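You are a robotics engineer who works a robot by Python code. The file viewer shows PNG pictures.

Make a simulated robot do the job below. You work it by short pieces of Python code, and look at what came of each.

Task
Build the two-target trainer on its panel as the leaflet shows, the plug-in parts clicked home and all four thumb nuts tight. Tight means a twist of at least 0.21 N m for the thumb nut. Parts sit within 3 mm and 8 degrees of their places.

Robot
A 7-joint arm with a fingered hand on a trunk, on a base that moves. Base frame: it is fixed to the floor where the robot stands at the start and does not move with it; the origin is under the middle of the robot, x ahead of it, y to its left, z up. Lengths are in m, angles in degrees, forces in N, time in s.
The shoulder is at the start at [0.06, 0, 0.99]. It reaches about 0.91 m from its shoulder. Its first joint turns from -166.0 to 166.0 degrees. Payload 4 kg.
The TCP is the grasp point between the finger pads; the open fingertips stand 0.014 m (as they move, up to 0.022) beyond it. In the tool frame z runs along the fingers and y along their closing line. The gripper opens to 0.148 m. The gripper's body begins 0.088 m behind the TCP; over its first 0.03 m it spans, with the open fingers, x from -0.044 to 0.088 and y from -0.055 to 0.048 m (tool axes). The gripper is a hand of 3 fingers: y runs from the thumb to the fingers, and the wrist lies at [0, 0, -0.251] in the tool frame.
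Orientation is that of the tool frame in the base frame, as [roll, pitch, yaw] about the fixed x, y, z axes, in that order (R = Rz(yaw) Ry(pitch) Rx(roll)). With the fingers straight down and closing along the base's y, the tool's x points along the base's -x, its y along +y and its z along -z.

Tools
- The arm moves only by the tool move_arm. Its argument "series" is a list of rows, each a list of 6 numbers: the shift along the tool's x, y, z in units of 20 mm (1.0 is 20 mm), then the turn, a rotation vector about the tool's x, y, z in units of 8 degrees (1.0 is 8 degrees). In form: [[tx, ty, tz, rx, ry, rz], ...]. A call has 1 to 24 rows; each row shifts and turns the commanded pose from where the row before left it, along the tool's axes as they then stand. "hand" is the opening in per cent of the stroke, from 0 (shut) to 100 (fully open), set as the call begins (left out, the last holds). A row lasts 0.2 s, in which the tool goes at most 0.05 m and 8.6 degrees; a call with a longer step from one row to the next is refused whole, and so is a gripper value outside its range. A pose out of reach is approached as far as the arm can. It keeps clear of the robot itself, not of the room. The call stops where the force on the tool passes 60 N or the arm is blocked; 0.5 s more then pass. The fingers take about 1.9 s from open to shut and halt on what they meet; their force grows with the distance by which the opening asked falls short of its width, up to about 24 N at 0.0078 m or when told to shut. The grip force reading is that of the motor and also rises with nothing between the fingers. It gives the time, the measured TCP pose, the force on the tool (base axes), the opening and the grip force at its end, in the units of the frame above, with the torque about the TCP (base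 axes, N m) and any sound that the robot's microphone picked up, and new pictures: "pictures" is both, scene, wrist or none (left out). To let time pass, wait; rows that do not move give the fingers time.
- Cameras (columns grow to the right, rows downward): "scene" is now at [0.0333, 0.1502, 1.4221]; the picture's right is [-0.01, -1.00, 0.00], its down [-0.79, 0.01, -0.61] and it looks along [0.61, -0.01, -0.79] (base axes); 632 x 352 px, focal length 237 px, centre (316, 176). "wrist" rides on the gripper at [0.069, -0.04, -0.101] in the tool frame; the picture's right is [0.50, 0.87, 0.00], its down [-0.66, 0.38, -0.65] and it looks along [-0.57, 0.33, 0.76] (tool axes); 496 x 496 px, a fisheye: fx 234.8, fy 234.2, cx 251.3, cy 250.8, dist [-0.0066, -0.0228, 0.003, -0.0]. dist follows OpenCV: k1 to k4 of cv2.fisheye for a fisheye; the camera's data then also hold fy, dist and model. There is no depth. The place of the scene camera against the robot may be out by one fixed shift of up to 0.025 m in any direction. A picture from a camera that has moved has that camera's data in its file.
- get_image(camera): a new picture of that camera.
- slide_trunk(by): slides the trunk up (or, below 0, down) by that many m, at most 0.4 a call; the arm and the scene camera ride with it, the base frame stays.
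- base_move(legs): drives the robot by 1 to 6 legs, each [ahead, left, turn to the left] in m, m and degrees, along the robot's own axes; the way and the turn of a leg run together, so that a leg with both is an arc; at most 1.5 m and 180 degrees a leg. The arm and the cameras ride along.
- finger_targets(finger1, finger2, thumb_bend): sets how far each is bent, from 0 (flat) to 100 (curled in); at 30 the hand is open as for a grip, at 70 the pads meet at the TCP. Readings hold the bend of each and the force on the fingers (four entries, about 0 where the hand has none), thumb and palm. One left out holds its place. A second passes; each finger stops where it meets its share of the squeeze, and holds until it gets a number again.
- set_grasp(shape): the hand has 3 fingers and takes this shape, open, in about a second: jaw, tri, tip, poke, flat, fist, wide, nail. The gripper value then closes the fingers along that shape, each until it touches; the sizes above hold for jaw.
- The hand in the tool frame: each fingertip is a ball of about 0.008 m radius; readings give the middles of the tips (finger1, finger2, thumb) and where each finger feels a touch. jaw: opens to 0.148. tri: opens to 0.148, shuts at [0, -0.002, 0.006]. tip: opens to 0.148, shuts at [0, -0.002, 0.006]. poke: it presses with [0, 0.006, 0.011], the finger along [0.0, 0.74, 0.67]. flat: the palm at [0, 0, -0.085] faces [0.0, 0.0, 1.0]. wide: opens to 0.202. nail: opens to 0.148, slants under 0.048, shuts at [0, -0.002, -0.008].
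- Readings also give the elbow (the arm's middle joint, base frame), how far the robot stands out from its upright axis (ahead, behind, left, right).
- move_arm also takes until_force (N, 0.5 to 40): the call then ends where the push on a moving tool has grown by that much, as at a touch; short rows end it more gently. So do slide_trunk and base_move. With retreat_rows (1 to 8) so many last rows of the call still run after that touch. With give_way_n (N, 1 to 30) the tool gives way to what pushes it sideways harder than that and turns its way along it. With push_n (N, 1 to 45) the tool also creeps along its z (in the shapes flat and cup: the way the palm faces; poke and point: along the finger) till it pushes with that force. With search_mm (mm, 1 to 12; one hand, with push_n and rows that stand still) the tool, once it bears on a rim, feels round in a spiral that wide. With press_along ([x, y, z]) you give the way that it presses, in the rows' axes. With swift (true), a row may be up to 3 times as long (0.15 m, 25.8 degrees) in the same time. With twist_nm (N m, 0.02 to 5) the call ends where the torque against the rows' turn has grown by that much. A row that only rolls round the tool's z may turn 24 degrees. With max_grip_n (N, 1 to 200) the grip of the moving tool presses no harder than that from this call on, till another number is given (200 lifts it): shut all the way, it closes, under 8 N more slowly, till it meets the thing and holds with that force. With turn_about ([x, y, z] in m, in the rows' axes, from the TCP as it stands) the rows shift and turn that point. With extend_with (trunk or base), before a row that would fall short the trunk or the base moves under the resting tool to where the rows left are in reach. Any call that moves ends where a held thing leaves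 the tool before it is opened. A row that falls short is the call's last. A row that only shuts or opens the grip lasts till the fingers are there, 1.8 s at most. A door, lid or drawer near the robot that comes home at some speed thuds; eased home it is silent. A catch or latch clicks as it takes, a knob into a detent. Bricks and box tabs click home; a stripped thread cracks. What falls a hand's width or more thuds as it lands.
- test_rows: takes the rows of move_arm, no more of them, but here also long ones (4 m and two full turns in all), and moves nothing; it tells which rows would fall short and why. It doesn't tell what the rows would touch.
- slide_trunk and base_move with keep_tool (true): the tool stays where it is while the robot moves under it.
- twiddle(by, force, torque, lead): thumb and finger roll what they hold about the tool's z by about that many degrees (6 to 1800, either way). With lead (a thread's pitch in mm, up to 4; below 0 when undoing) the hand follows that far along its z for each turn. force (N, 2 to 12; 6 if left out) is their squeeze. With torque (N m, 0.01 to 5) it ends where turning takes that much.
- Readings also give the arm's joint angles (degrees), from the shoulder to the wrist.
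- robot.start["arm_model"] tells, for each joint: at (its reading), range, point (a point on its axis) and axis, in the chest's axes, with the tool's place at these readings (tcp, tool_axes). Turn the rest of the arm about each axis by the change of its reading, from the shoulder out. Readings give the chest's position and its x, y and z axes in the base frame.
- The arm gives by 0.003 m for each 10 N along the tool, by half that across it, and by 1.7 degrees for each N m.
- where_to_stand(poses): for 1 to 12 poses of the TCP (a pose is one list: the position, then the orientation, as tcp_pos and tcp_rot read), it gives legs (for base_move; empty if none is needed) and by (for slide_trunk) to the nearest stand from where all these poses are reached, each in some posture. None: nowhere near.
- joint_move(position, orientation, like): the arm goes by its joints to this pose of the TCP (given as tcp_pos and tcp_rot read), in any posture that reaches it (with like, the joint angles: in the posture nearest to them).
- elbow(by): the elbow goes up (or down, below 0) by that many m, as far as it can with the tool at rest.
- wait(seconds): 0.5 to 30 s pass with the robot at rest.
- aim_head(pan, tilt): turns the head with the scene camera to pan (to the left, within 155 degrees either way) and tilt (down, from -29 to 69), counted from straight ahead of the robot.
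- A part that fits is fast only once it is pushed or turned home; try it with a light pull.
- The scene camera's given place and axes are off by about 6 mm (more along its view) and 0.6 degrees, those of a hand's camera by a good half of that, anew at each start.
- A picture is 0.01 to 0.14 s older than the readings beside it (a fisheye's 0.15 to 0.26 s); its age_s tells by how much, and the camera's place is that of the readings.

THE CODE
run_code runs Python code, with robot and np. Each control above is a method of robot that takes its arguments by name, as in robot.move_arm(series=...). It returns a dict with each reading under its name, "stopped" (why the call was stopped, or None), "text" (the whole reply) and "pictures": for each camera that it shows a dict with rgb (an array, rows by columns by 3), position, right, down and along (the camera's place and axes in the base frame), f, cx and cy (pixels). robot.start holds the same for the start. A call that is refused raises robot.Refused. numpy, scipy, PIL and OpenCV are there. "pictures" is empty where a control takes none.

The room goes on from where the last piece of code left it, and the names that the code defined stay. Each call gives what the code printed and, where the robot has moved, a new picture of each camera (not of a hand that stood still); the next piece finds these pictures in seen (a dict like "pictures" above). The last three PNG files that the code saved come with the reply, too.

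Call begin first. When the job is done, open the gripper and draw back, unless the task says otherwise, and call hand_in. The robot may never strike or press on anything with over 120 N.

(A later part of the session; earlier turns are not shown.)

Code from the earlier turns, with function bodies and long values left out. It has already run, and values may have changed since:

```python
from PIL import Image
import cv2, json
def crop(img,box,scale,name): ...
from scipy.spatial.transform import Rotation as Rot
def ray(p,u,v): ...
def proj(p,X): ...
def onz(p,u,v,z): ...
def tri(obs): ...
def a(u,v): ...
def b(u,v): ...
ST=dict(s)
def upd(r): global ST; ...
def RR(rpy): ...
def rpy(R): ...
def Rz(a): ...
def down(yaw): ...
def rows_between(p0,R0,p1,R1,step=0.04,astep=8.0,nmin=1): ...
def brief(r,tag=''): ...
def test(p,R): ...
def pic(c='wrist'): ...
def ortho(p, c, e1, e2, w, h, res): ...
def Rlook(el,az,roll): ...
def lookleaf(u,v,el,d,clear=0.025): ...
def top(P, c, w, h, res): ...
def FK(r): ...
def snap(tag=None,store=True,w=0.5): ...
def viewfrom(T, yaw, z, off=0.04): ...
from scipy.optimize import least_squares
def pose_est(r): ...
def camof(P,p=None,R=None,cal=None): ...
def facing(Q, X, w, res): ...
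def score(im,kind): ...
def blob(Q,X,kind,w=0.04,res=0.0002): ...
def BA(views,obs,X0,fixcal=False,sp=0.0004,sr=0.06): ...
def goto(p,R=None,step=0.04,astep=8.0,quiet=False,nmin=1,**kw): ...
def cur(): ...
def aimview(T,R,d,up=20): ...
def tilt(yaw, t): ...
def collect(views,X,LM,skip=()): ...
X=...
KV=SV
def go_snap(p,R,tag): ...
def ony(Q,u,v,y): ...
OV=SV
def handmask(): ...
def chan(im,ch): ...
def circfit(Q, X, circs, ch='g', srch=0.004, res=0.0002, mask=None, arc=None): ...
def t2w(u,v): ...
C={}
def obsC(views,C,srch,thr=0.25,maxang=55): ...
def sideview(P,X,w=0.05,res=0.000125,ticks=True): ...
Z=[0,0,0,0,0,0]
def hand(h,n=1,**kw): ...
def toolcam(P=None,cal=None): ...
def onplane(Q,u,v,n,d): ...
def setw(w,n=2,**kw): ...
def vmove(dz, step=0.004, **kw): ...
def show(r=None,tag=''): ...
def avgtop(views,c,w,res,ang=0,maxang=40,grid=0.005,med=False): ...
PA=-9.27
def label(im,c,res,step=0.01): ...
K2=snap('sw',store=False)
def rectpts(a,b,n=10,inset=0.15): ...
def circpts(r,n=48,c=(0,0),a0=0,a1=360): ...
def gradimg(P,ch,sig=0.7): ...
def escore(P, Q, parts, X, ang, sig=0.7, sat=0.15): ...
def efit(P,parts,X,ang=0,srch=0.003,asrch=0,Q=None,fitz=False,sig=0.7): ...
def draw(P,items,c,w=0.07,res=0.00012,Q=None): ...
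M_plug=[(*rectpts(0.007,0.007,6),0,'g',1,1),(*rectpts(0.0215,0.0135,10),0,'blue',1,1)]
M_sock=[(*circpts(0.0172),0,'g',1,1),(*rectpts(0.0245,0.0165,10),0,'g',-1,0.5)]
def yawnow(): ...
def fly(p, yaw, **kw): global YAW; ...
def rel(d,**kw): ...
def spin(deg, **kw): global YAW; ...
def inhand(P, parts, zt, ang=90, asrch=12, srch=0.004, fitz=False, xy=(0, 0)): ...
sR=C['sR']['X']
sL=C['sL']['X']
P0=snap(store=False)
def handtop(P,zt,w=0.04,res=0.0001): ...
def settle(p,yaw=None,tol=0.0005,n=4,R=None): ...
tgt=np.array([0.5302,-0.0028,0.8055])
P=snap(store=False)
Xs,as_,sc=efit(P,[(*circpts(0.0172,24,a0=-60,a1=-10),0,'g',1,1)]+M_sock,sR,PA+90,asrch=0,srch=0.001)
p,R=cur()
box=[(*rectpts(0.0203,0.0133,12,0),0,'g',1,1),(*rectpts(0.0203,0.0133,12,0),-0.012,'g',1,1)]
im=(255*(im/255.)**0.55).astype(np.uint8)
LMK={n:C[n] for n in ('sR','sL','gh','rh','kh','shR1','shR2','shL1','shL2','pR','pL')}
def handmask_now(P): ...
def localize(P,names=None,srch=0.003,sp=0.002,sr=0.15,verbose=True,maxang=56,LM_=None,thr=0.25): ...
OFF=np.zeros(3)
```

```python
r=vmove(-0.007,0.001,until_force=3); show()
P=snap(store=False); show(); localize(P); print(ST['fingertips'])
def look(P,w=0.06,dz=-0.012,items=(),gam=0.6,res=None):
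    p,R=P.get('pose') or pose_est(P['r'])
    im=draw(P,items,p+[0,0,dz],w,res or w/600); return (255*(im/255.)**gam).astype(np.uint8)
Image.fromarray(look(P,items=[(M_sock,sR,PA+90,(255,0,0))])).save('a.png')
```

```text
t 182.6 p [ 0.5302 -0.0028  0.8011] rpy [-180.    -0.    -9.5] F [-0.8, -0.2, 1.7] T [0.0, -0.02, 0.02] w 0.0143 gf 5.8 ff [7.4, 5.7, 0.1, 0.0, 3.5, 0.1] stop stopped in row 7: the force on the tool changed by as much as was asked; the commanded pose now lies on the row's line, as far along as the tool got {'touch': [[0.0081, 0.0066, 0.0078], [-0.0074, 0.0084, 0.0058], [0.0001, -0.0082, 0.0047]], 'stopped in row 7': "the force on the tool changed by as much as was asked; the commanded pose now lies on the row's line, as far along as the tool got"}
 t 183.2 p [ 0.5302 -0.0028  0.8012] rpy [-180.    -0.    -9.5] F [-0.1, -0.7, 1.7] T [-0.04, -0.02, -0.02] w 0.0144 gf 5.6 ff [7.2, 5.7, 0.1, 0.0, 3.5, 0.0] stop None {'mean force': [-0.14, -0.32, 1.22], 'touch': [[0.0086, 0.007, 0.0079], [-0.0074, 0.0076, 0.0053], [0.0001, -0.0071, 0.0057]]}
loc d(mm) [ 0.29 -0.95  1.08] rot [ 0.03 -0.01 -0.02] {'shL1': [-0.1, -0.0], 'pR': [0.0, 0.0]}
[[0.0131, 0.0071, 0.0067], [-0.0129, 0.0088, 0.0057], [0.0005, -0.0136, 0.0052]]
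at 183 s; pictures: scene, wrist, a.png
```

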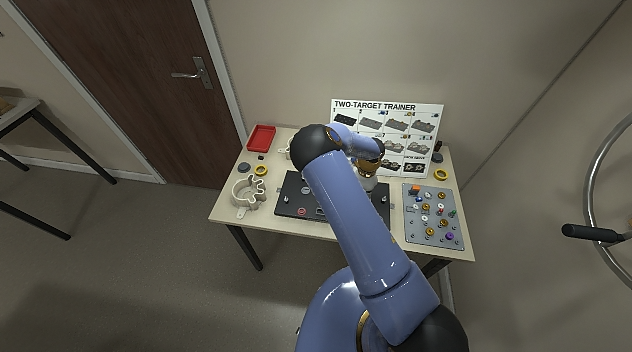

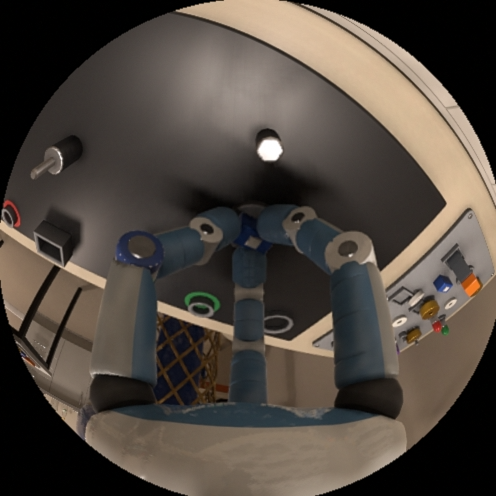

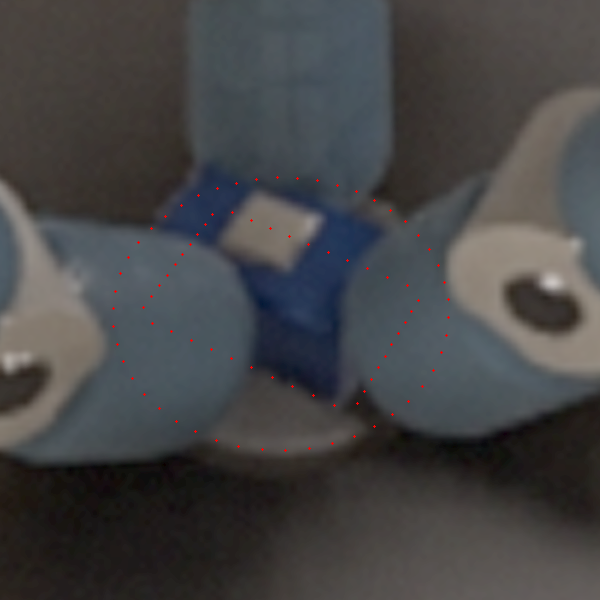

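```python
r=setw(0.028); show()
vmove(0.03,0.01); setw(0.06)
P=snap(store=False); localize(P)
for z in (0.794,0.797,0.799):
    print(efit(P,M_plug[:1],[sR[0],sR[1],z],PA+90,asrch=4))
box=[(*rectpts(0.0203,0.0133,12,0),0,'g',1,1)]
im=draw(P,[(M_sock,sR,PA+90,(255,0,0)),(box,[sR[0],sR[1],0.794],PA+90,(0,255,0))],sR,0.06,0.0001)
Image.fromarray(im).save('a.png')
```

```text
t 184.8 p [ 0.5308 -0.0026  0.8012] rpy [-180.    -0.1   -9.5] F [0.4, -0.4, 0.1] T [0.0, 0.04, 0.02] w 0.0294 gf 0.1 ff [0.0, 0.0, 0.0, 0.1, 0.0, 0.0] stop None {'mean force': [-0.16, 0.19, 0.78]}
loc d(mm) [-0.23 -0.7   0.45] rot [-0.08 -0.    0.05] {'sR': [0.7, 0.7], 'gh': [0.1, -0.1], 'shL1': [-0.0, -0.2], 'pR': [-0.8, -0.0]}
(array([ 0.5282, -0.0067,  0.794 ]), np.float64(76.99191858533315), np.float64(1.2728325105930975))
(array([ 0.5299, -0.006 ,  0.797 ]), np.float64(77.17543930055683), np.float64(1.2993546265041704))
(array([ 0.531 , -0.0055,  0.799 ]), np.float64(77.99773695241704), np.float64(1.31457510463881))
at 187 s; pictures: scene, wrist, a.png
```

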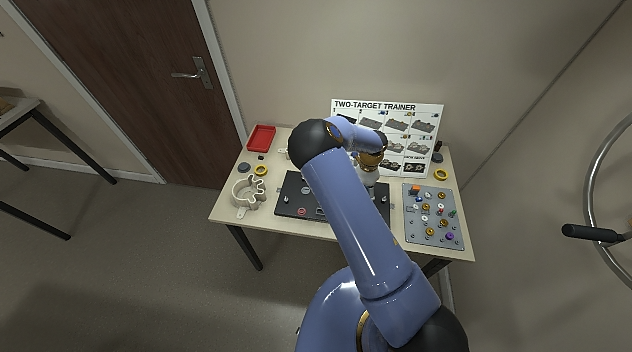

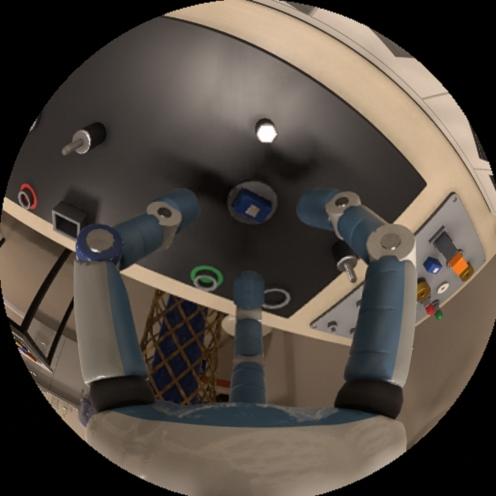

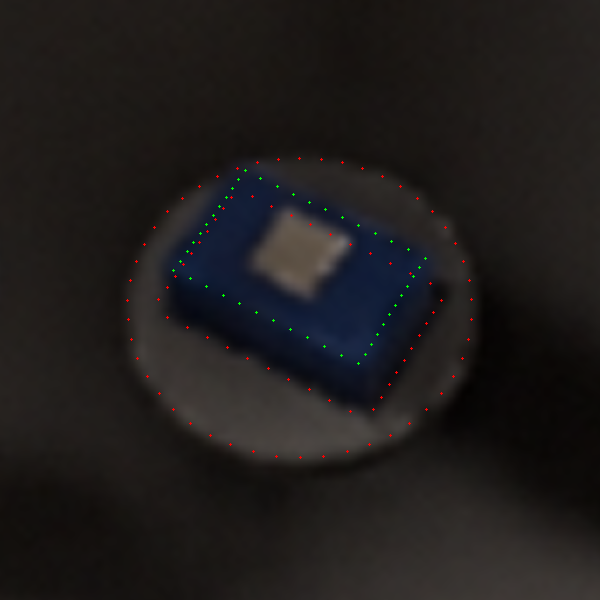

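```python
def snd(r): 
    return [l for l in r['text'].split('\n') if 'sound' in l.lower() or 'click' in l.lower()]
r=hand(0,2,max_grip_n=8); show(); print(r['fingertips'])
settle([sR[0],sR[1],0.815],PA)
r=vmove(-0.012,0.001,until_force=3); show(); print(snd(r))
for i in range(8):
    r=upd(robot.move_arm(series=[[0,0,0.05,0,0,0],Z,Z])); print(np.round(cur()[0],4),r.get('mean force'),r['width'],r['fingertips'][2],snd(r))
    if snd(r) or r.get('mean force',[0,0,0])[2]>22: break
```

```text
t 190.2 p [ 0.5298 -0.0028  0.8314] rpy [-179.9   -0.    -9.5] F [-0.9, -0.3, -0.1] T [0.0, 0.01, 0.0] w 0.0002 gf 7.9 ff [0.0, 0.0, 0.0, 0.0, 0.0, 0.0] stop None {'mean force': [0.14, -0.19, -0.02]}
[[0.0059, 0.0035, 0.0069], [-0.0059, 0.0036, 0.0069], [-0.0009, -0.0069, 0.0061]]
 t 193.0 p [ 0.5292 -0.006   0.8114] rpy [-179.9    0.1   -9. ] F [-0.3, -0.8, 1.1] T [0.0, 0.01, 0.01] w 0.0002 gf 8.1 ff [0.0, 0.0, 0.1, 0.0, 0.0, 0.1] stop stopped in row 7: the force on the tool changed by as much as was asked; the commanded pose now lies on the row's line, as far along as the tool got {'heard': 'snap', 'stopped in row 7': "the force on the tool changed by as much as was asked; the commanded pose now lies on the row's line, as far along as the tool got"}
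[]
[ 0.5295 -0.0061  0.8114] [-0.16, 0.11, 3.09] 0.0002 [-0.0009, -0.0069, 0.0061] []
[ 0.5292 -0.0056  0.8112] [-0.62, 0.47, 5.98] 0.0002 [-0.0009, -0.0069, 0.0061] []
[ 0.5293 -0.0058  0.8112] [-0.55, -0.09, 8.95] 0.0002 [-0.0009, -0.0069, 0.0061] []
[ 0.5279 -0.007   0.8121] [-1.08, 0.39, 11.58] 0.0002 [-0.0009, -0.0069, 0.0061] []
[ 0.5279 -0.0068  0.8117] [-0.94, 1.17, 13.43] 0.0002 [-0.0009, -0.0069, 0.0061] []
[ 0.5277 -0.0072  0.8112] [-1.28, 0.78, 15.91] 0.0002 [-0.0009, -0.0069, 0.0061] []
[ 0.528  -0.0066  0.8113] [-1.06, 0.47, 19.02] 0.0002 [-0.0009, -0.0069, 0.0061] []
[ 0.5279 -0.0072  0.8113] [-1.75, 0.78, 20.92] 0.0002 [-0.0009, -0.0069, 0.0061] []
at 199 s; pictures: scene, wrist
```

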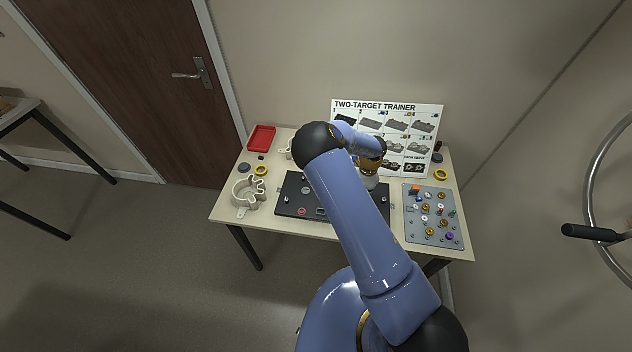

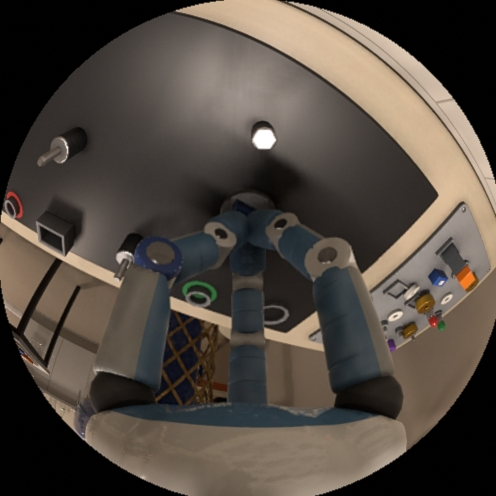

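```python
HEARD=[]
def upd(r):
    global ST
    if 'tcp_pos' in r: ST=r
    if r.get('heard'): print('   HEARD',r['heard'],'at',r.get('t')); HEARD.append((r.get('t'),r['heard']))
    return r
vmove(0.03,0.01); setw(0.06)
P=snap(store=False); localize(P,names=['gh','shL1','pR','kh','shR1','shR2'])
print(efit(P,M_plug[:1],[sR[0],sR[1],0.796],PA+90,asrch=4))
im1=draw(P,[(M_sock,sR,PA+90,(255,0,0)),(box,[sR[0],sR[1],0.794],PA+90,(0,255,0))],sR,0.06,0.0001)
fly([0.50,-0.10,0.875],-20)
setw(0.036)
fly([0.494,-0.252,0.875],-40)
P=snap(store=False)
M_nut=[(*circpts(0.0132),0,'yellow',1,1),(*circpts(0.003,24),0,'g',-1,1)]
Image.fromarray(np.hstack([im1,draw(P,[],X['n2'],0.1,0.1/600)])).save('a.png')
ims=[sideview(KV[i],[*X[n][:2],0.78],0.05) for i,n in ((9,'n2'),(12,'n2'),(13,'n2'),(9,'n4'),(12,'n1'),(13,'n1'))]
Image.fromarray(np.vstack([np.hstack(ims[:3]),np.hstack(ims[3:])])).save('b.png')
```

```text
loc d(mm) [-0.04  1.33 -0.84] rot [-0.05 -0.01  0.02] {'gh': [0.5, 0.0], 'shL1': [-0.0, -0.3], 'pR': [-0.2, 0.1]}
(array([ 0.529 , -0.0058,  0.796 ]), np.float64(79.59616791161405), np.float64(1.316071671022968))
at 206 s; pictures: scene, wrist, a.png, b.png
```

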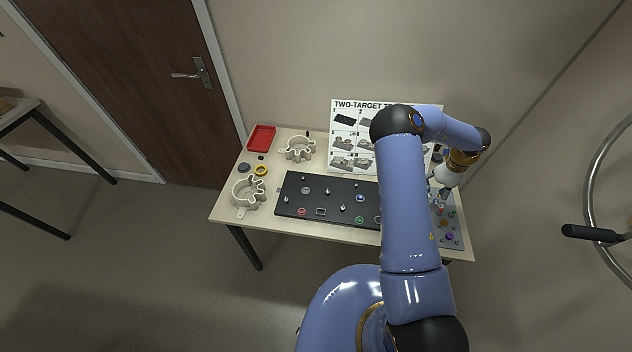

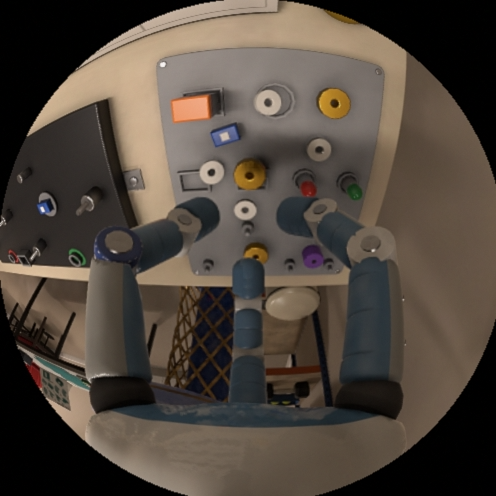

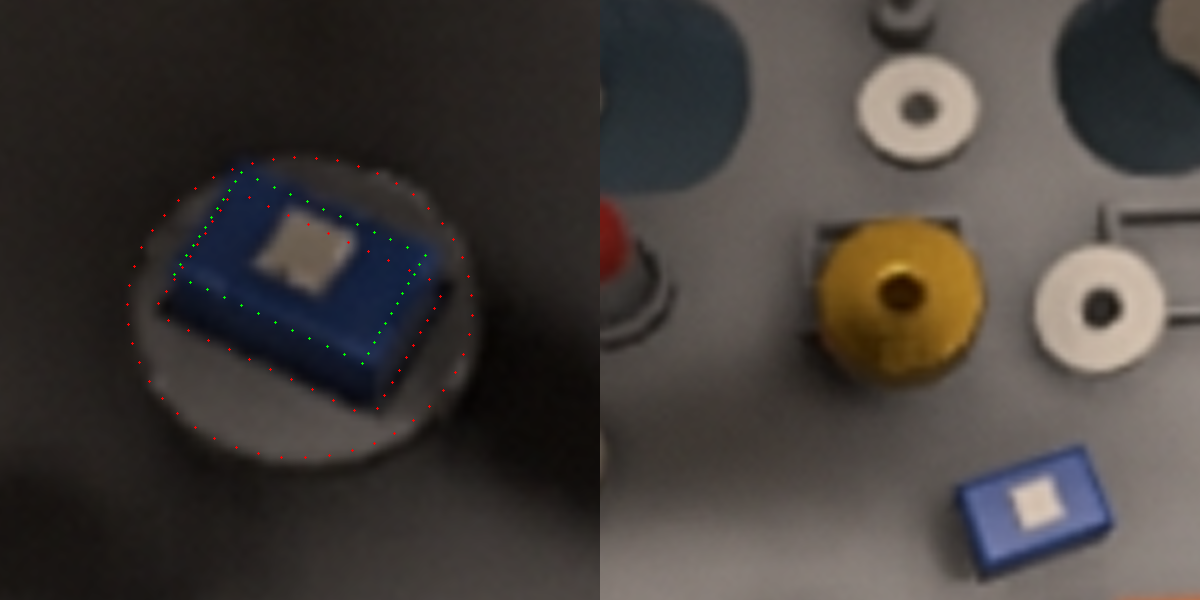

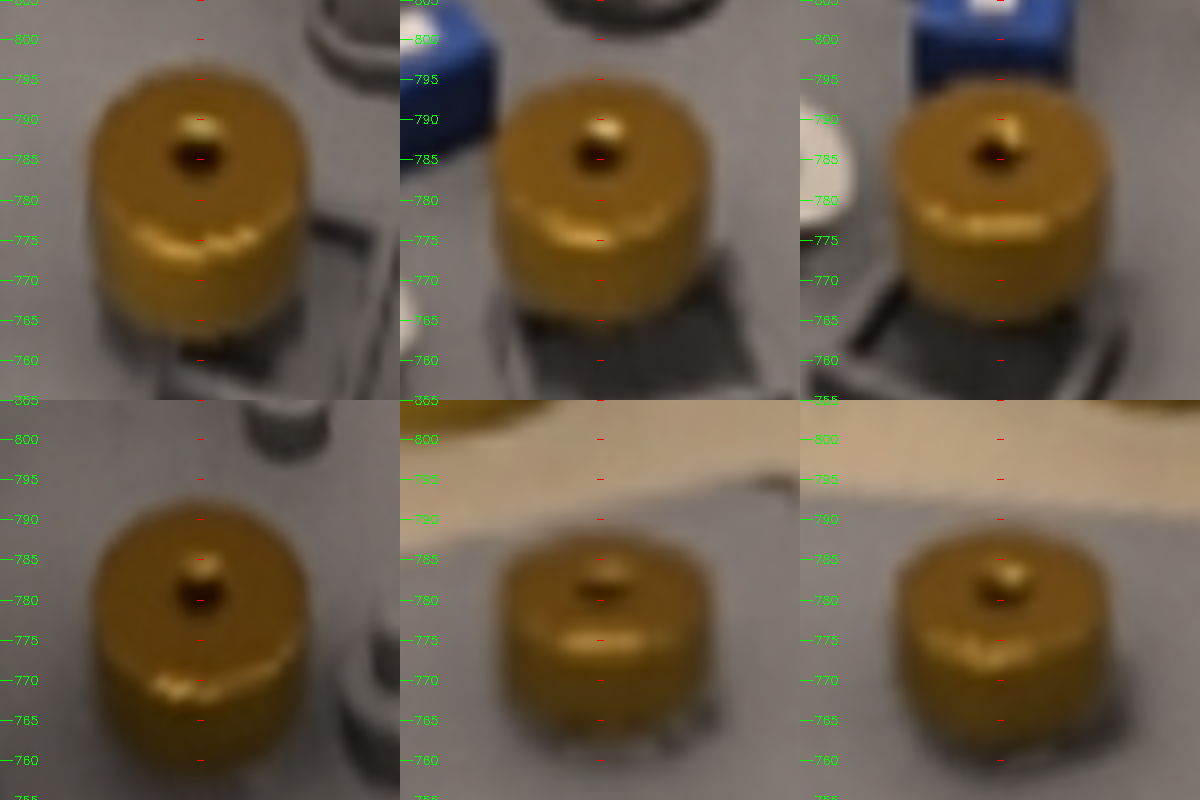

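```python
M_nut=[(*circpts(0.0135,24,a0=0,a1=360),0,'yellow',1,1)]
def nutfit(P,Xc):
    Q=camof(P); o=blob(Q,Xc,'brass'); return onz(Q,*o[0],Xc[2])
print(nutfit(P,X['n2']),X['n2'])
c=[0.46,-0.265,0.776]
Image.fromarray(label(avgtop(KV[:7],c,0.22,0.00022,grid=0,maxang=60),c,0.00022,0.02)).save('b.png')
setw(0.035)
fly([0.4941,-0.2522,0.815],-40); settle([0.4941,-0.2522,0.808],-40)
P=snap(store=False); e=nutfit(P,X['n2']); print(e)
rel([e[0]-cur()[0][0],e[1]-cur()[0][1],0])
r=vmove(0.7895-cur()[0][2],0.002,until_force=2.5); show()
r=hand(0,2,max_grip_n=6); show(); print(r['fingertips'])
vmove(0.03,0.005); P=snap(store=False); show()
Image.fromarray(look(P,0.07,-0.006)).save('a.png')
```

```text
[ 0.4939 -0.2522  0.7821] [ 0.4941 -0.2522  0.7821]
[ 0.4947 -0.2533  0.7821]
 t 213.3 p [ 0.4953 -0.2535  0.7905] rpy [-179.9    0.2  -39.9] F [0.3, 0.7, -0.2] T [0.02, -0.05, -0.03] w 0.035 gf 0.1 ff [0.0, 0.0, 0.0, 0.0, 0.1, 0.0] stop None {}
 t 214.6 p [ 0.4952 -0.2536  0.7905] rpy [-179.9    0.2  -39.8] F [1.1, 0.2, -0.4] T [0.01, 0.01, 0.01] w 0.0228 gf 4.7 ff [3.7, 4.5, 0.0, 0.0, 4.5, 0.1] stop None {'mean force': [0.3, 0.08, 0.03], 'touch': [[0.0109, 0.0069, 0.0062], [-0.0121, 0.0073, 0.0064], [-0.0004, -0.0128, 0.0062]]}
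[[0.0172, 0.0099, 0.0062], [-0.0165, 0.0092, 0.0056], [0.0, -0.0189, 0.0058]]
 t 216.7 p [ 0.4935 -0.2532  0.8194] rpy [-179.9    0.2  -39.9] F [0.3, -0.4, -0.4] T [-0.02, 0.02, 0.01] w 0.0228 gf 4.6 ff [3.6, 4.4, 0.0, 0.0, 4.3, 0.0] stop None {'mean force': [-0.11, -0.38, -0.74], 'touch': [[0.0111, 0.0072, 0.0062], [-0.0115, 0.0075, 0.006], [0.0005, -0.0125, 0.0063]]}
at 217 s; pictures: scene, wrist, b.png, a.png
```

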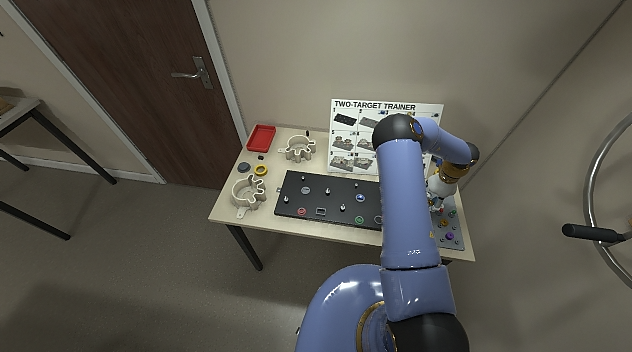

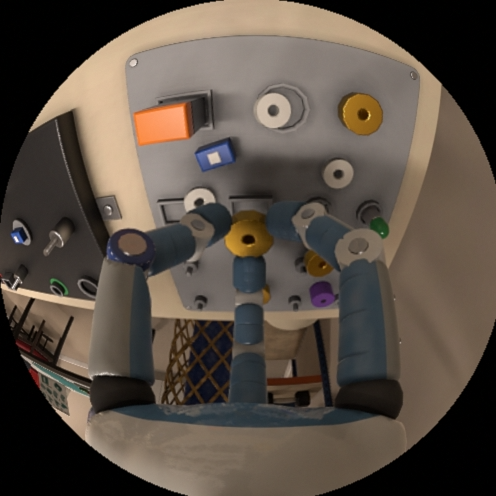

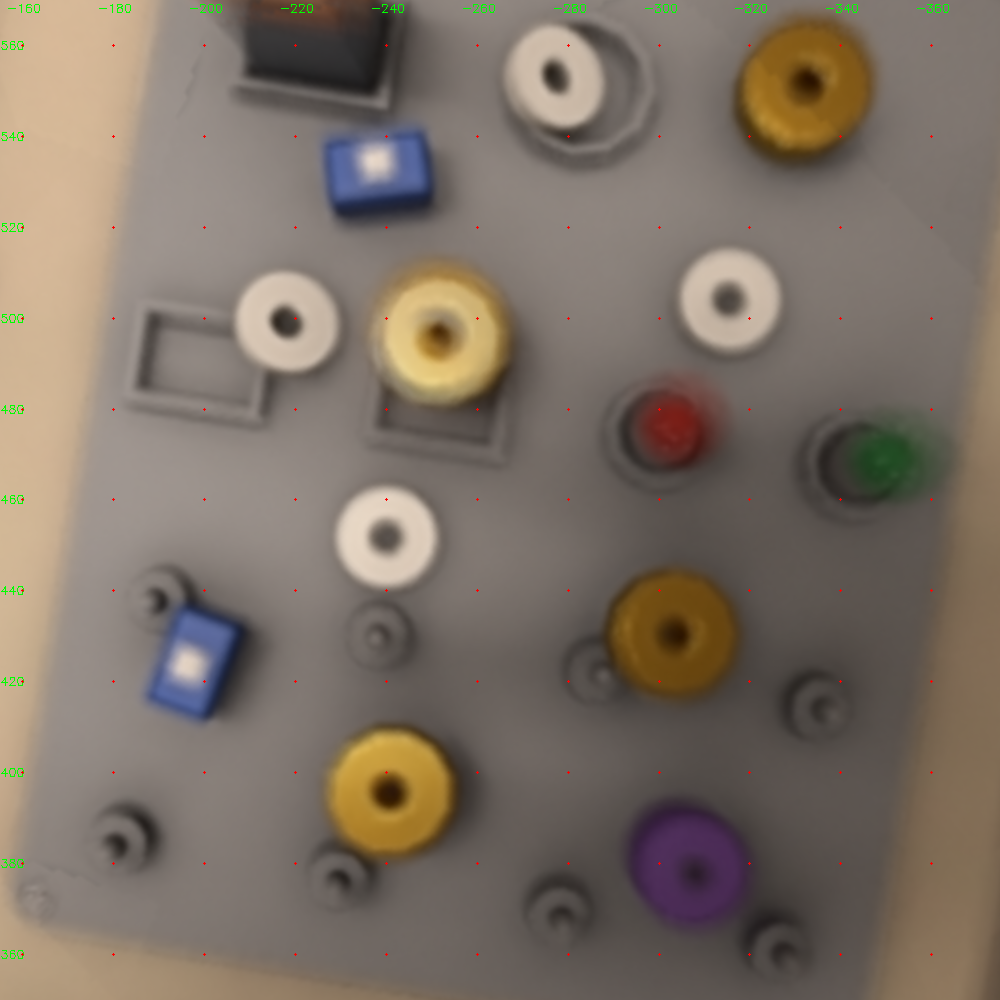

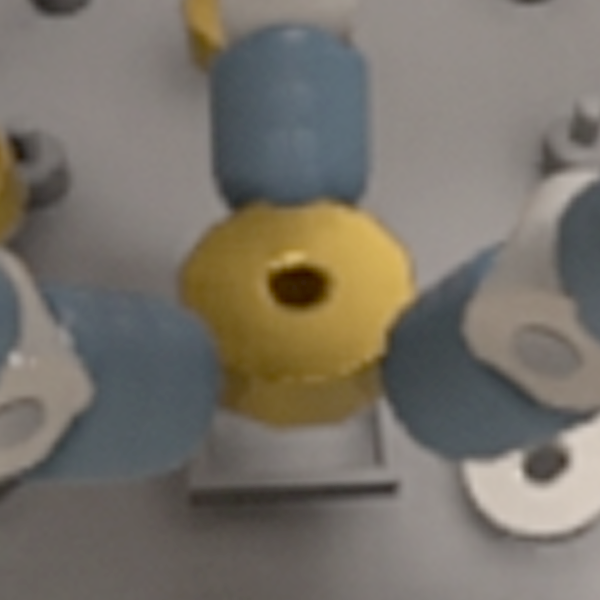

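```python
vmove(0.02,0.02)
fly([0.411,-0.198,0.84],-8); fly([0.411,-0.198,0.80],-8); settle([0.411,-0.198,0.793],-8)
r=vmove(-0.012,0.001,until_force=2.5); show()
setw(0.035); vmove(0.06,0.01)
X['n2']=np.array([0.411,-0.198,0.7775])
setw(0.028)
yb=6.5-3
fly([0.5318,-0.2393,0.85],yb); settle([0.5318,-0.2393,0.835],yb)
P=snap(store=False)
M_plug=[(*rectpts(0.007,0.007,6),0.0005,'g',1,1),(*rectpts(0.021,0.0135,10),0,'blue',1,1)]
Xb,ab,sc=efit(P,M_plug,[0.5318,-0.2383,0.7815],96.5,asrch=8); print(Xb,ab,sc)
Image.fromarray(draw(P,[(M_plug,Xb,ab,(255,0,0))],Xb+[0,0,0.02],0.11,0.00016)).save('a.png')
```

```text
t 224.6 p [ 0.4109 -0.1986  0.7841] rpy [179.8   0.1  -7.9] F [0.6, -1.0, 0.3] T [0.01, 0.06, -0.01] w 0.0224 gf 5.3 ff [4.2, 4.8, 0.0, 0.1, 5.2, 0.0] stop stopped in row 11: the force on the tool changed by as much as was asked; the commanded pose now lies on the row's line, as far along as the tool got {'touch': [[0.0126, 0.0061, 0.0064], [-0.0124, 0.0075, 0.0058], [-0.0001, -0.0131, 0.0058]], 'stopped in row 11': "the force on the tool changed by as much as was asked; the commanded pose now lies on the row's line, as far along as the tool got"}
[ 0.5322 -0.2385  0.7815] 96.32702176264927 1.0859006733970293
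at 232 s; pictures: scene, wrist, a.png
```

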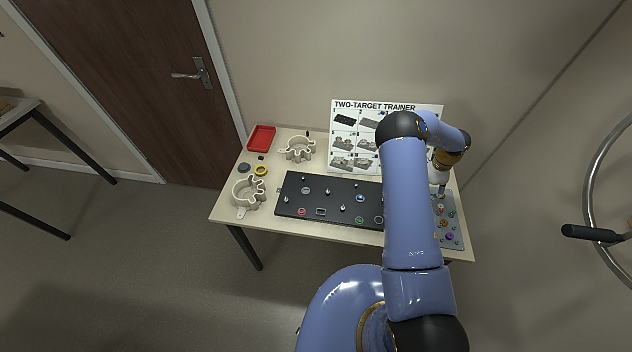

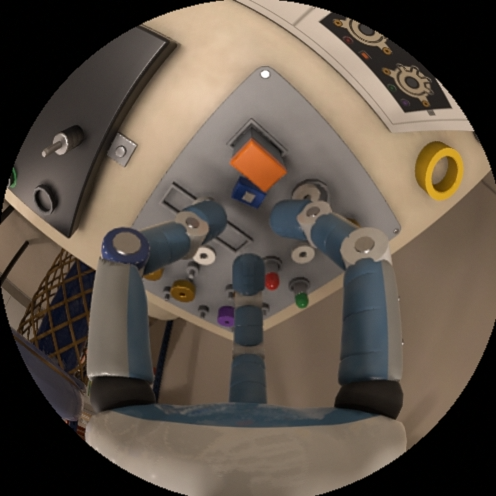

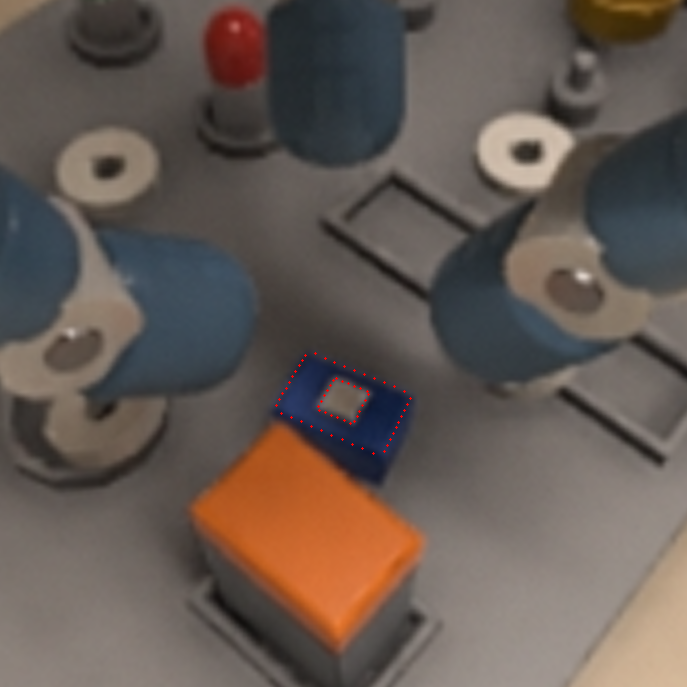

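```python
settle([0.5312,-0.240,0.835],yb)
r=vmove(-0.035,0.003,until_force=2); show()
if not r['stopped']:
    settle([0.5312,-0.240,0.80],yb)
    r=vmove(0.7868-cur()[0][2],0.002,until_force=2); show()
    P=snap(store=False); zg=cur()[0][2]; im1=look(P,0.07,-0.006)
    Xh,ah,sc,Q=inhand(P,M_plug,0.7815-zg); print('before',Xh,ah,sc)
    if not r['stopped']:
        r=hand(0,2,max_grip_n=4); show(); print(r['fingertips'])
        vmove(0.055,0.006); P=snap(store=False); show()
        Xh,ah,sc,Q=inhand(P,M_plug,0.7815-zg); print('after',Xh,ah,sc)
        Image.fromarray(np.hstack([im1,cv2.resize(handtop(P,0.7815-zg),(600,600))])).save('a.png')
```

```text
t 236.2 p [ 0.5313 -0.239   0.7999] rpy [180.   -0.2   3.6] F [-0.2, 0.6, 0.6] T [-0.02, 0.02, -0.01] w 0.0287 gf 0.0 ff [0.1, 0.1, 0.0, 0.0, 0.1, 0.1] stop None {}
 t 238.5 p [ 0.5319 -0.24    0.7856] rpy [180.   -0.1   3.6] F [0.4, -0.6, 0.2] T [-0.02, 0.01, 0.0] w 0.0287 gf 0.1 ff [0.0, 0.0, 0.0, 0.1, 0.0, 0.0] stop None {}
before [ 0.0003  0.0016 -0.0044] 95.28955240621357 0.9587125393998281
 t 240.4 p [ 0.5313 -0.2406  0.7859] rpy [179.9  -0.2   3.6] F [-0.7, 0.8, -0.2] T [0.0, -0.01, 0.02] w 0.012 gf 3.8 ff [3.2, 3.7, 0.0, 0.1, 3.3, 0.0] stop None {'mean force': [0.1, 0.11, 0.07], 'touch': [[0.0073, 0.007, 0.0071], [-0.007, 0.007, 0.0072], [0.0001, -0.0058, 0.0072]]}
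[[0.0135, 0.0068, 0.0069], [-0.0132, 0.0073, 0.0063], [0.0009, -0.0117, 0.0049]]
 t 243.2 p [ 0.5313 -0.2393  0.842 ] rpy [179.9  -0.2   3.6] F [0.6, 0.5, 0.4] T [-0.02, -0.02, 0.02] w 0.0114 gf 3.7 ff [3.5, 4.0, 0.0, 0.0, 2.4, 0.0] stop None {'mean force': [0.11, -0.17, -0.02], 'touch': [[0.0067, 0.0086, 0.0084], [-0.0065, 0.0076, 0.0064], [-0.001, -0.0061, 0.0066]]}
after [ 0.0009 -0.004  -0.0044] 86.29492545926298 0.8829499575224357
at 243 s; pictures: scene, wrist, a.png
```

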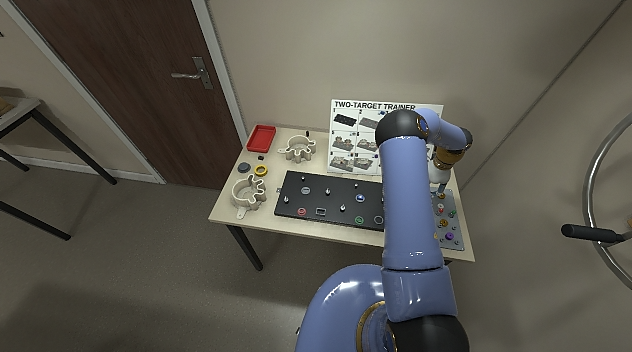

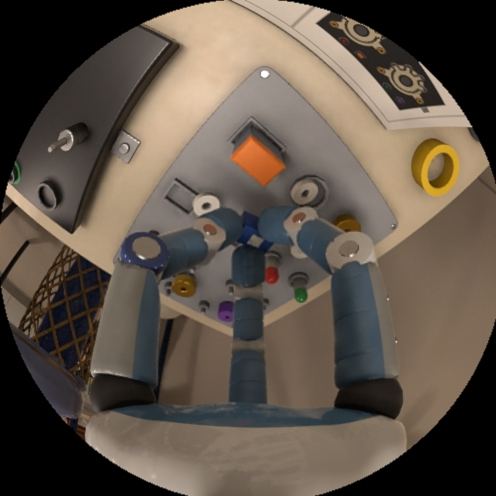

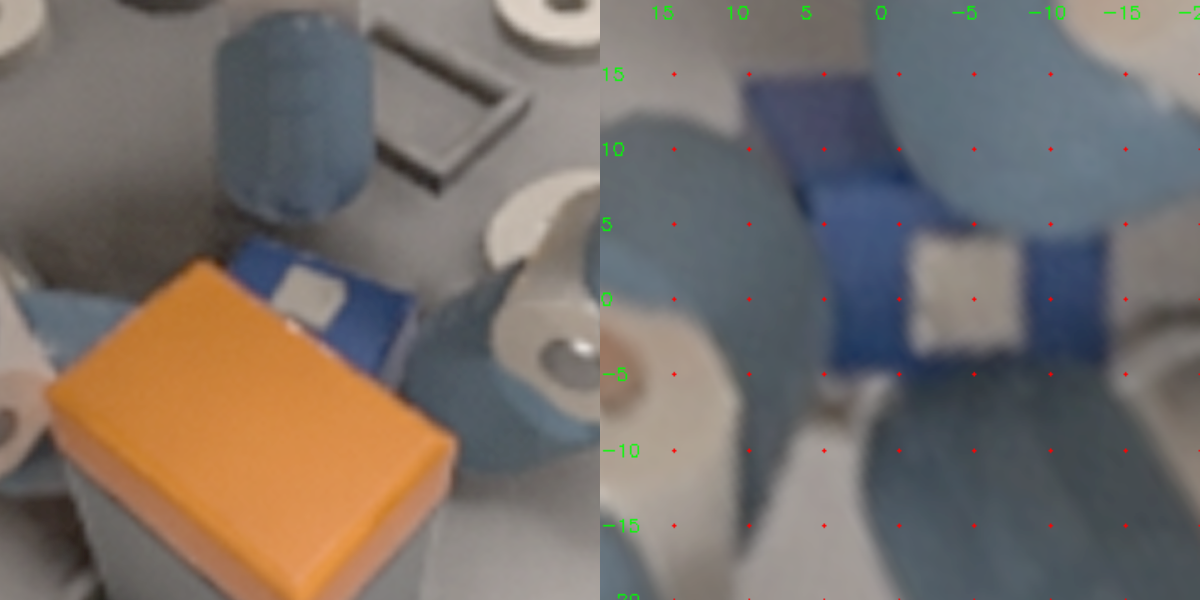

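```python
def vsettle(p,yaw,names=None,n=3,tol=0.0005,**kw):
    # bring the tool to p (map frame), by the landmarks
    for i in range(n):
        P=snap(store=False); o=localize(P,names=names,**kw)
        pm=o[0] if o else cur()[0]+OFF
        e=np.array(p)-pm
        if np.abs(e[:2]).max()<tol and abs(e[2])<0.001: break
        if i<n-1:
            p0,R0=cur(); Rt=down(yaw) if Rot.from_matrix(R0.T@down(yaw)).magnitude()>np.radians(0.4) else R0
            upd(robot.move_arm(series=rows_between(p0,R0,p0+e,Rt,0.006)))
    print('vsettle err',np.round(e*1000,2)); return P
fly([0.53,-0.2,0.87],yb); fly([sL[0],sL[1]+0.004,0.87],PA); fly([sL[0],sL[1]+0.004,0.815],PA)
P=snap(store=False); show(); localize(P)
Xh,ah,sc,Q=inhand(P,M_plug,-0.0044); print('after',Xh,ah,sc)
off=down(PA)@np.array([Xh[0]*0.5,-Xh[1],0])
P=vsettle([sL[0]-off[0],sL[1]-off[1],0.8058],PA); show()
p,R=P['pose']
box=[(*rectpts(0.0205,0.0133,12,0),0,'g',1,1),(*rectpts(0.0205,0.0133,12,0),-0.012,'g',1,1)]
Image.fromarray(np.hstack([look(P,items=[(M_sock,sL,PA+90,(255,0,0)),(box,p+off+[0,0,-0.0044],PA+90,(0,255,0))]),cv2.resize(handtop(P,-0.0044),(600,600))])).save('a.png')
```

```text
t 248.3 p [0.5645 0.2111 0.8159] rpy [-179.9   -0.1   -9.4] F [0.4, -0.4, 0.2] T [0.0, -0.02, 0.01] w 0.0117 gf 4.0 ff [4.1, 4.5, 0.0, 0.0, 1.9, 0.0] stop None {'mean force': [-0.26, 0.03, 0.25], 'touch': [[0.0073, 0.0077, 0.0084], [-0.0064, 0.0071, 0.0074], [-0.0009, -0.0065, 0.0072]]}
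loc d(mm) [ 0.58 -0.18 -0.5 ] rot [ 0.01 -0.04 -0.08] {'rh': [-0.1, -0.1], 'pL': [0.0, 0.0]}
after [ 0.0009 -0.0046 -0.0044] 92.31331834091746 0.928310041510138
loc d(mm) [ 0.42 -0.17 -0.56] rot [ 0.   -0.04 -0.07] {'rh': [-0.1, -0.1], 'pL': [0.0, 0.0]}
loc d(mm) [ 0.78 -0.91 -0.49] rot [ 0.01 -0.05 -0.25] {'rh': [-0.2, -0.1], 'pL': [0.1, 0.0]}
vsettle err [ 0.12  0.26 -0.57]
 t 250.2 p [0.5635 0.2112 0.8069] rpy [-179.9   -0.1   -9.4] F [0.0, -0.3, -0.1] T [0.0, -0.01, -0.02] w 0.0117 gf 3.7 ff [4.1, 4.5, 0.0, 0.0, 1.9, 0.0] stop None {'mean force': [0.1, -0.22, -0.06], 'touch': [[0.007, 0.0082, 0.0084], [-0.0069, 0.0071, 0.0071], [0.0002, -0.0055, 0.0072]]}
at 250 s; pictures: scene, wrist, a.png
```

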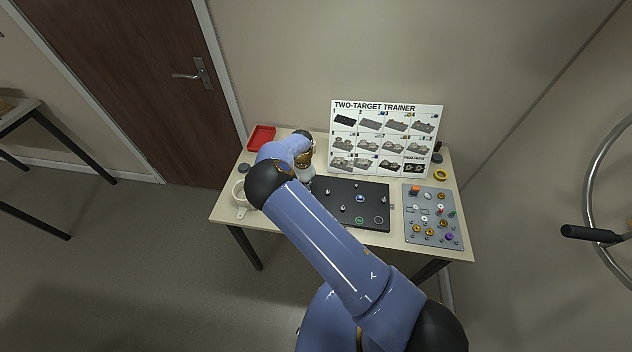

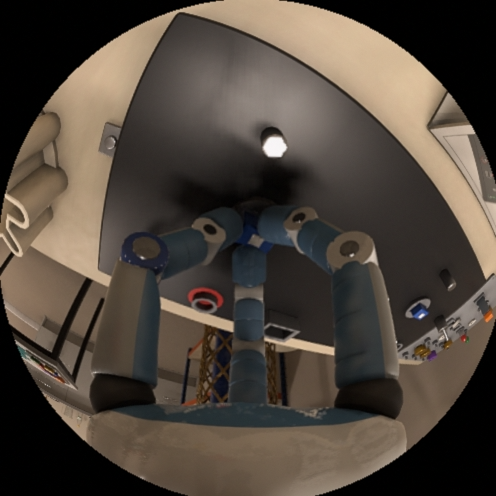

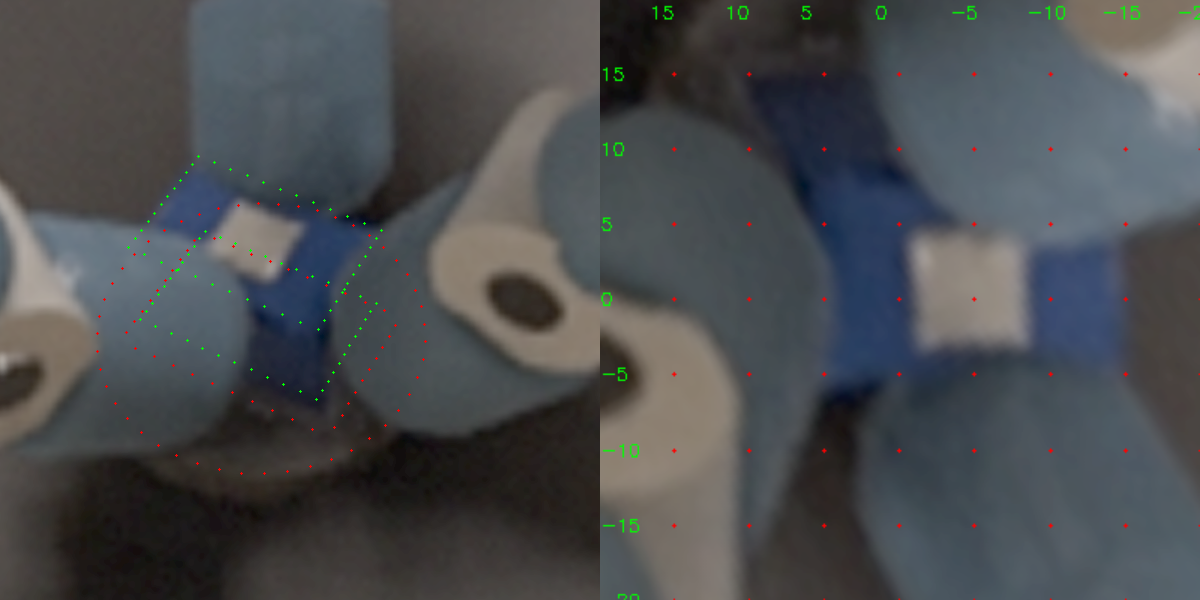

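```python
r=vmove(-0.007,0.001,until_force=2.5); show()
setw(0.028); vmove(0.03,0.01); setw(0.06)
P=snap(store=False); localize(P,names=['rh','pL','shL1','shL2'])
print(efit(P,M_plug[:1],[sL[0],sL[1],0.796],PA+90,asrch=4))
Image.fromarray(draw(P,[(M_sock,sL,PA+90,(255,0,0)),(box[:1],[sL[0],sL[1],0.796],PA+90,(0,255,0))],sL,0.06,0.0001)).save('a.png')
```

```text
t 252.1 p [0.5633 0.2099 0.8023] rpy [-179.9   -0.2   -9.4] F [-0.7, 0.5, 0.7] T [0.0, -0.01, -0.01] w 0.0121 gf 3.8 ff [4.4, 4.2, 0.1, 0.1, 2.1, 0.1] stop stopped in row 7: the force on the tool changed by as much as was asked; the commanded pose now lies on the row's line, as far along as the tool got {'touch': [[0.0076, 0.0067, 0.0071], [-0.007, 0.0069, 0.0075], [0.0002, -0.0064, 0.0071]], 'stopped in row 7': "the force on the tool changed by as much as was asked; the commanded pose now lies on the row's line, as far along as the tool got"}
loc d(mm) [ 0.34 -0.19 -0.97] rot [-0.01 -0.02  0.1 ] {'rh': [0.2, -0.0], 'pL': [-0.1, -0.0]}
(array([0.5633, 0.2059, 0.796 ]), np.float64(81.13126642018258), np.float64(1.2870407262359786))
at 256 s; pictures: scene, wrist, a.png
```

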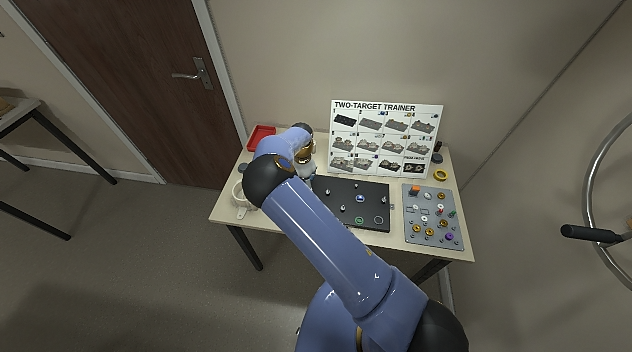

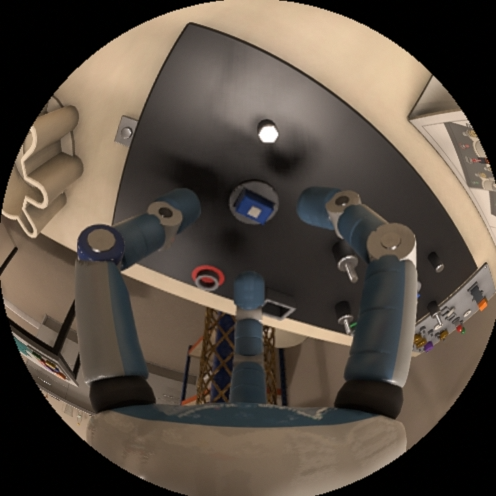

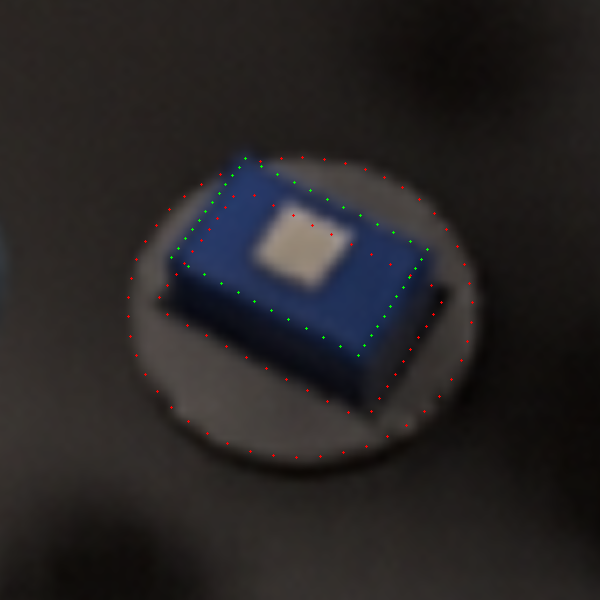

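```python
def press(xy,ztop,yaw,fmax=14,w=0):
    hand(100*w/0.148,2,max_grip_n=8)
    settle([xy[0],xy[1],ztop+0.019],yaw)
    n0=len(HEARD)
    r=vmove(-0.012,0.001,until_force=3); print('touch',np.round(cur()[0],4))
    for i in range(12):
        r=upd(robot.move_arm(series=[[0,0,0.05,0,0,0],Z,Z])); f=r.get('mean force',r['force'])[2]; print(np.round(cur()[0],4),r.get('mean force'))
        if (len(HEARD)>n0 and f>5) or f>fmax: break
    vmove(0.03,0.01)
press(sL,0.796,PA)
hand(100); vmove(0.06,0.02)
RV=[P for P in OV if P['tag'] in('right1','right2')]+[K2,KV[0],KV[2]]
M_ring=[(*circpts(0.026),0,'yellow',1,1),(*circpts(0.018),0,'g',-1,0.5)]
for P in RV:
    P.pop('pose',None)
c=[0.648,-0.364,0.785]
ims=[label(top(camof(P),c,0.08,0.08,0.0002).copy(),c,0.0002) for P in RV[:3]]
ims2=[sideview(KV[12],[0.646,-0.364,0.78],0.08,0.0002),sideview(KV[13],[0.646,-0.364,0.78],0.08,0.0002),sideview(KV[13],[0.745,-0.379,0.78],0.08,0.0002)]
Image.fromarray(np.vstack([np.hstack(ims),np.hstack(ims2)])).save('a.png')
```

```text
HEARD snap at 263.4
touch [0.5641 0.2062 0.8117]
[0.5637 0.2067 0.8111] [-0.47, -0.53, 3.31]
[0.5636 0.2066 0.8112] [-0.94, -0.29, 5.71]
at 268 s; pictures: scene, wrist, a.png
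```

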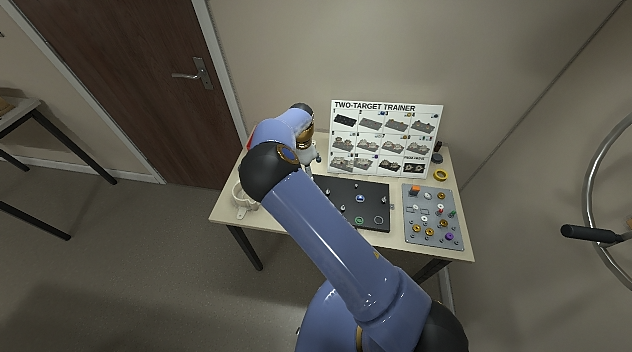

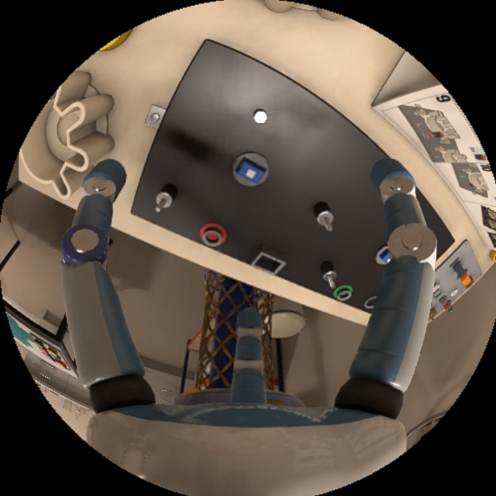

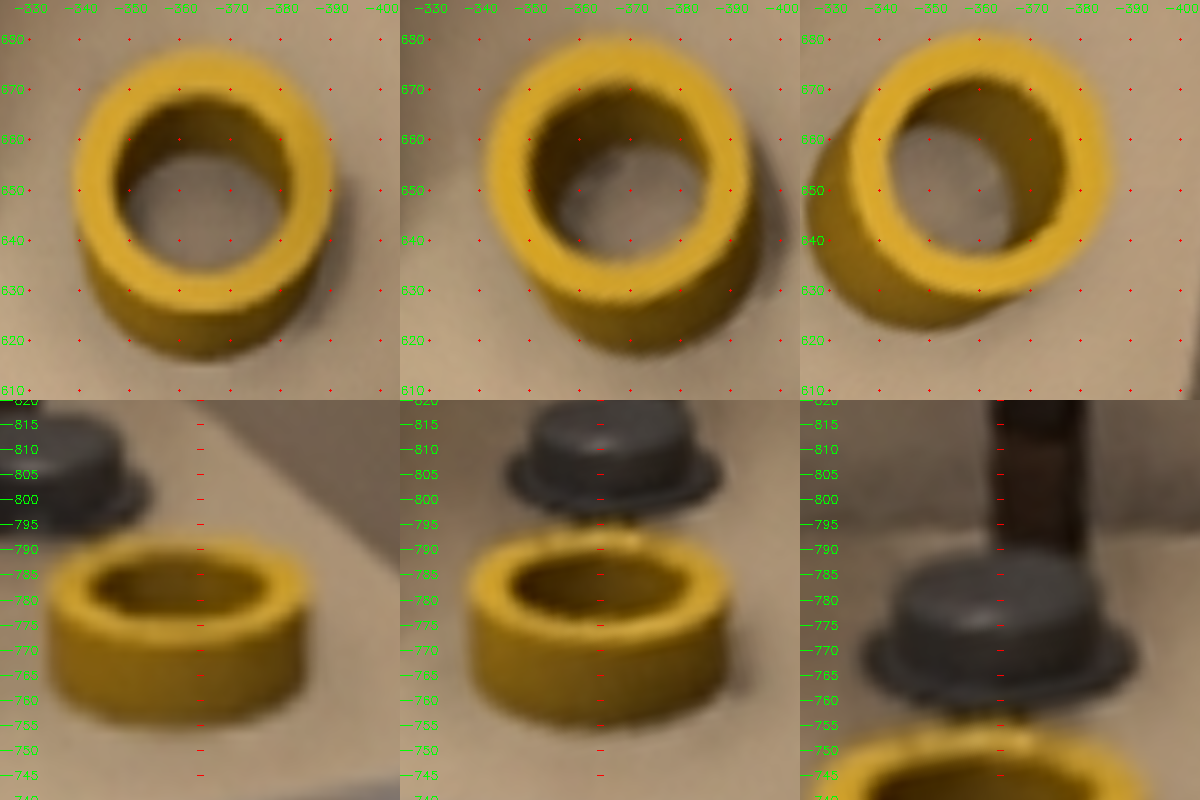

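```python
fly([0.45,0.1,1.0],40); fly([0.40,-0.15,1.02],150)
r=upd(robot.base_move(legs=[[0.19,0.015,0]],until_force=10)); print(r['text'])
```

```text
t: 277.8
tcp_pos: [0.5886, -0.1344, 1.0187]
tcp_rot: [-180.0, -0.3, 149.7]
force: [1.1, -1.1, 0.3]
torque: [-0.03, 0.01, 0.02]
width: 0.1475
gripper_force: 0.0
shape: tip
bend: [30.0, 30.0, 30.0]
finger forces: [0.0, 0.0, 0.0, 0.1, 0.1, 0.0]
fingertips: [[0.0711, 0.0403, 0.0061], [-0.0712, 0.0414, 0.0061], [0.0005, -0.0821, 0.005]]
joint angles: [-15.3, 17.1, -44.4, 120.1, 15.9, 48.8, -98.2]
elbow: [0.375, 0.023, 1.457]
trunk travel left (down, up): [-0.578, 0.012]
robot x, y, heading: [0.1881, 0.0144, -0.1]
stands out: [0.491, 0.325, 0.329, 0.275]
chest position: [0.1875, 0.0159, 1.1421]
chest axes: [[1.0, -0.0016, -0.0003], [0.0016, 1.0, 0.0], [0.0003, 0.0, 1.0]]
head pan, tilt: [-0.5, 52.6]
at 278 s; pictures: scene, wrist
```

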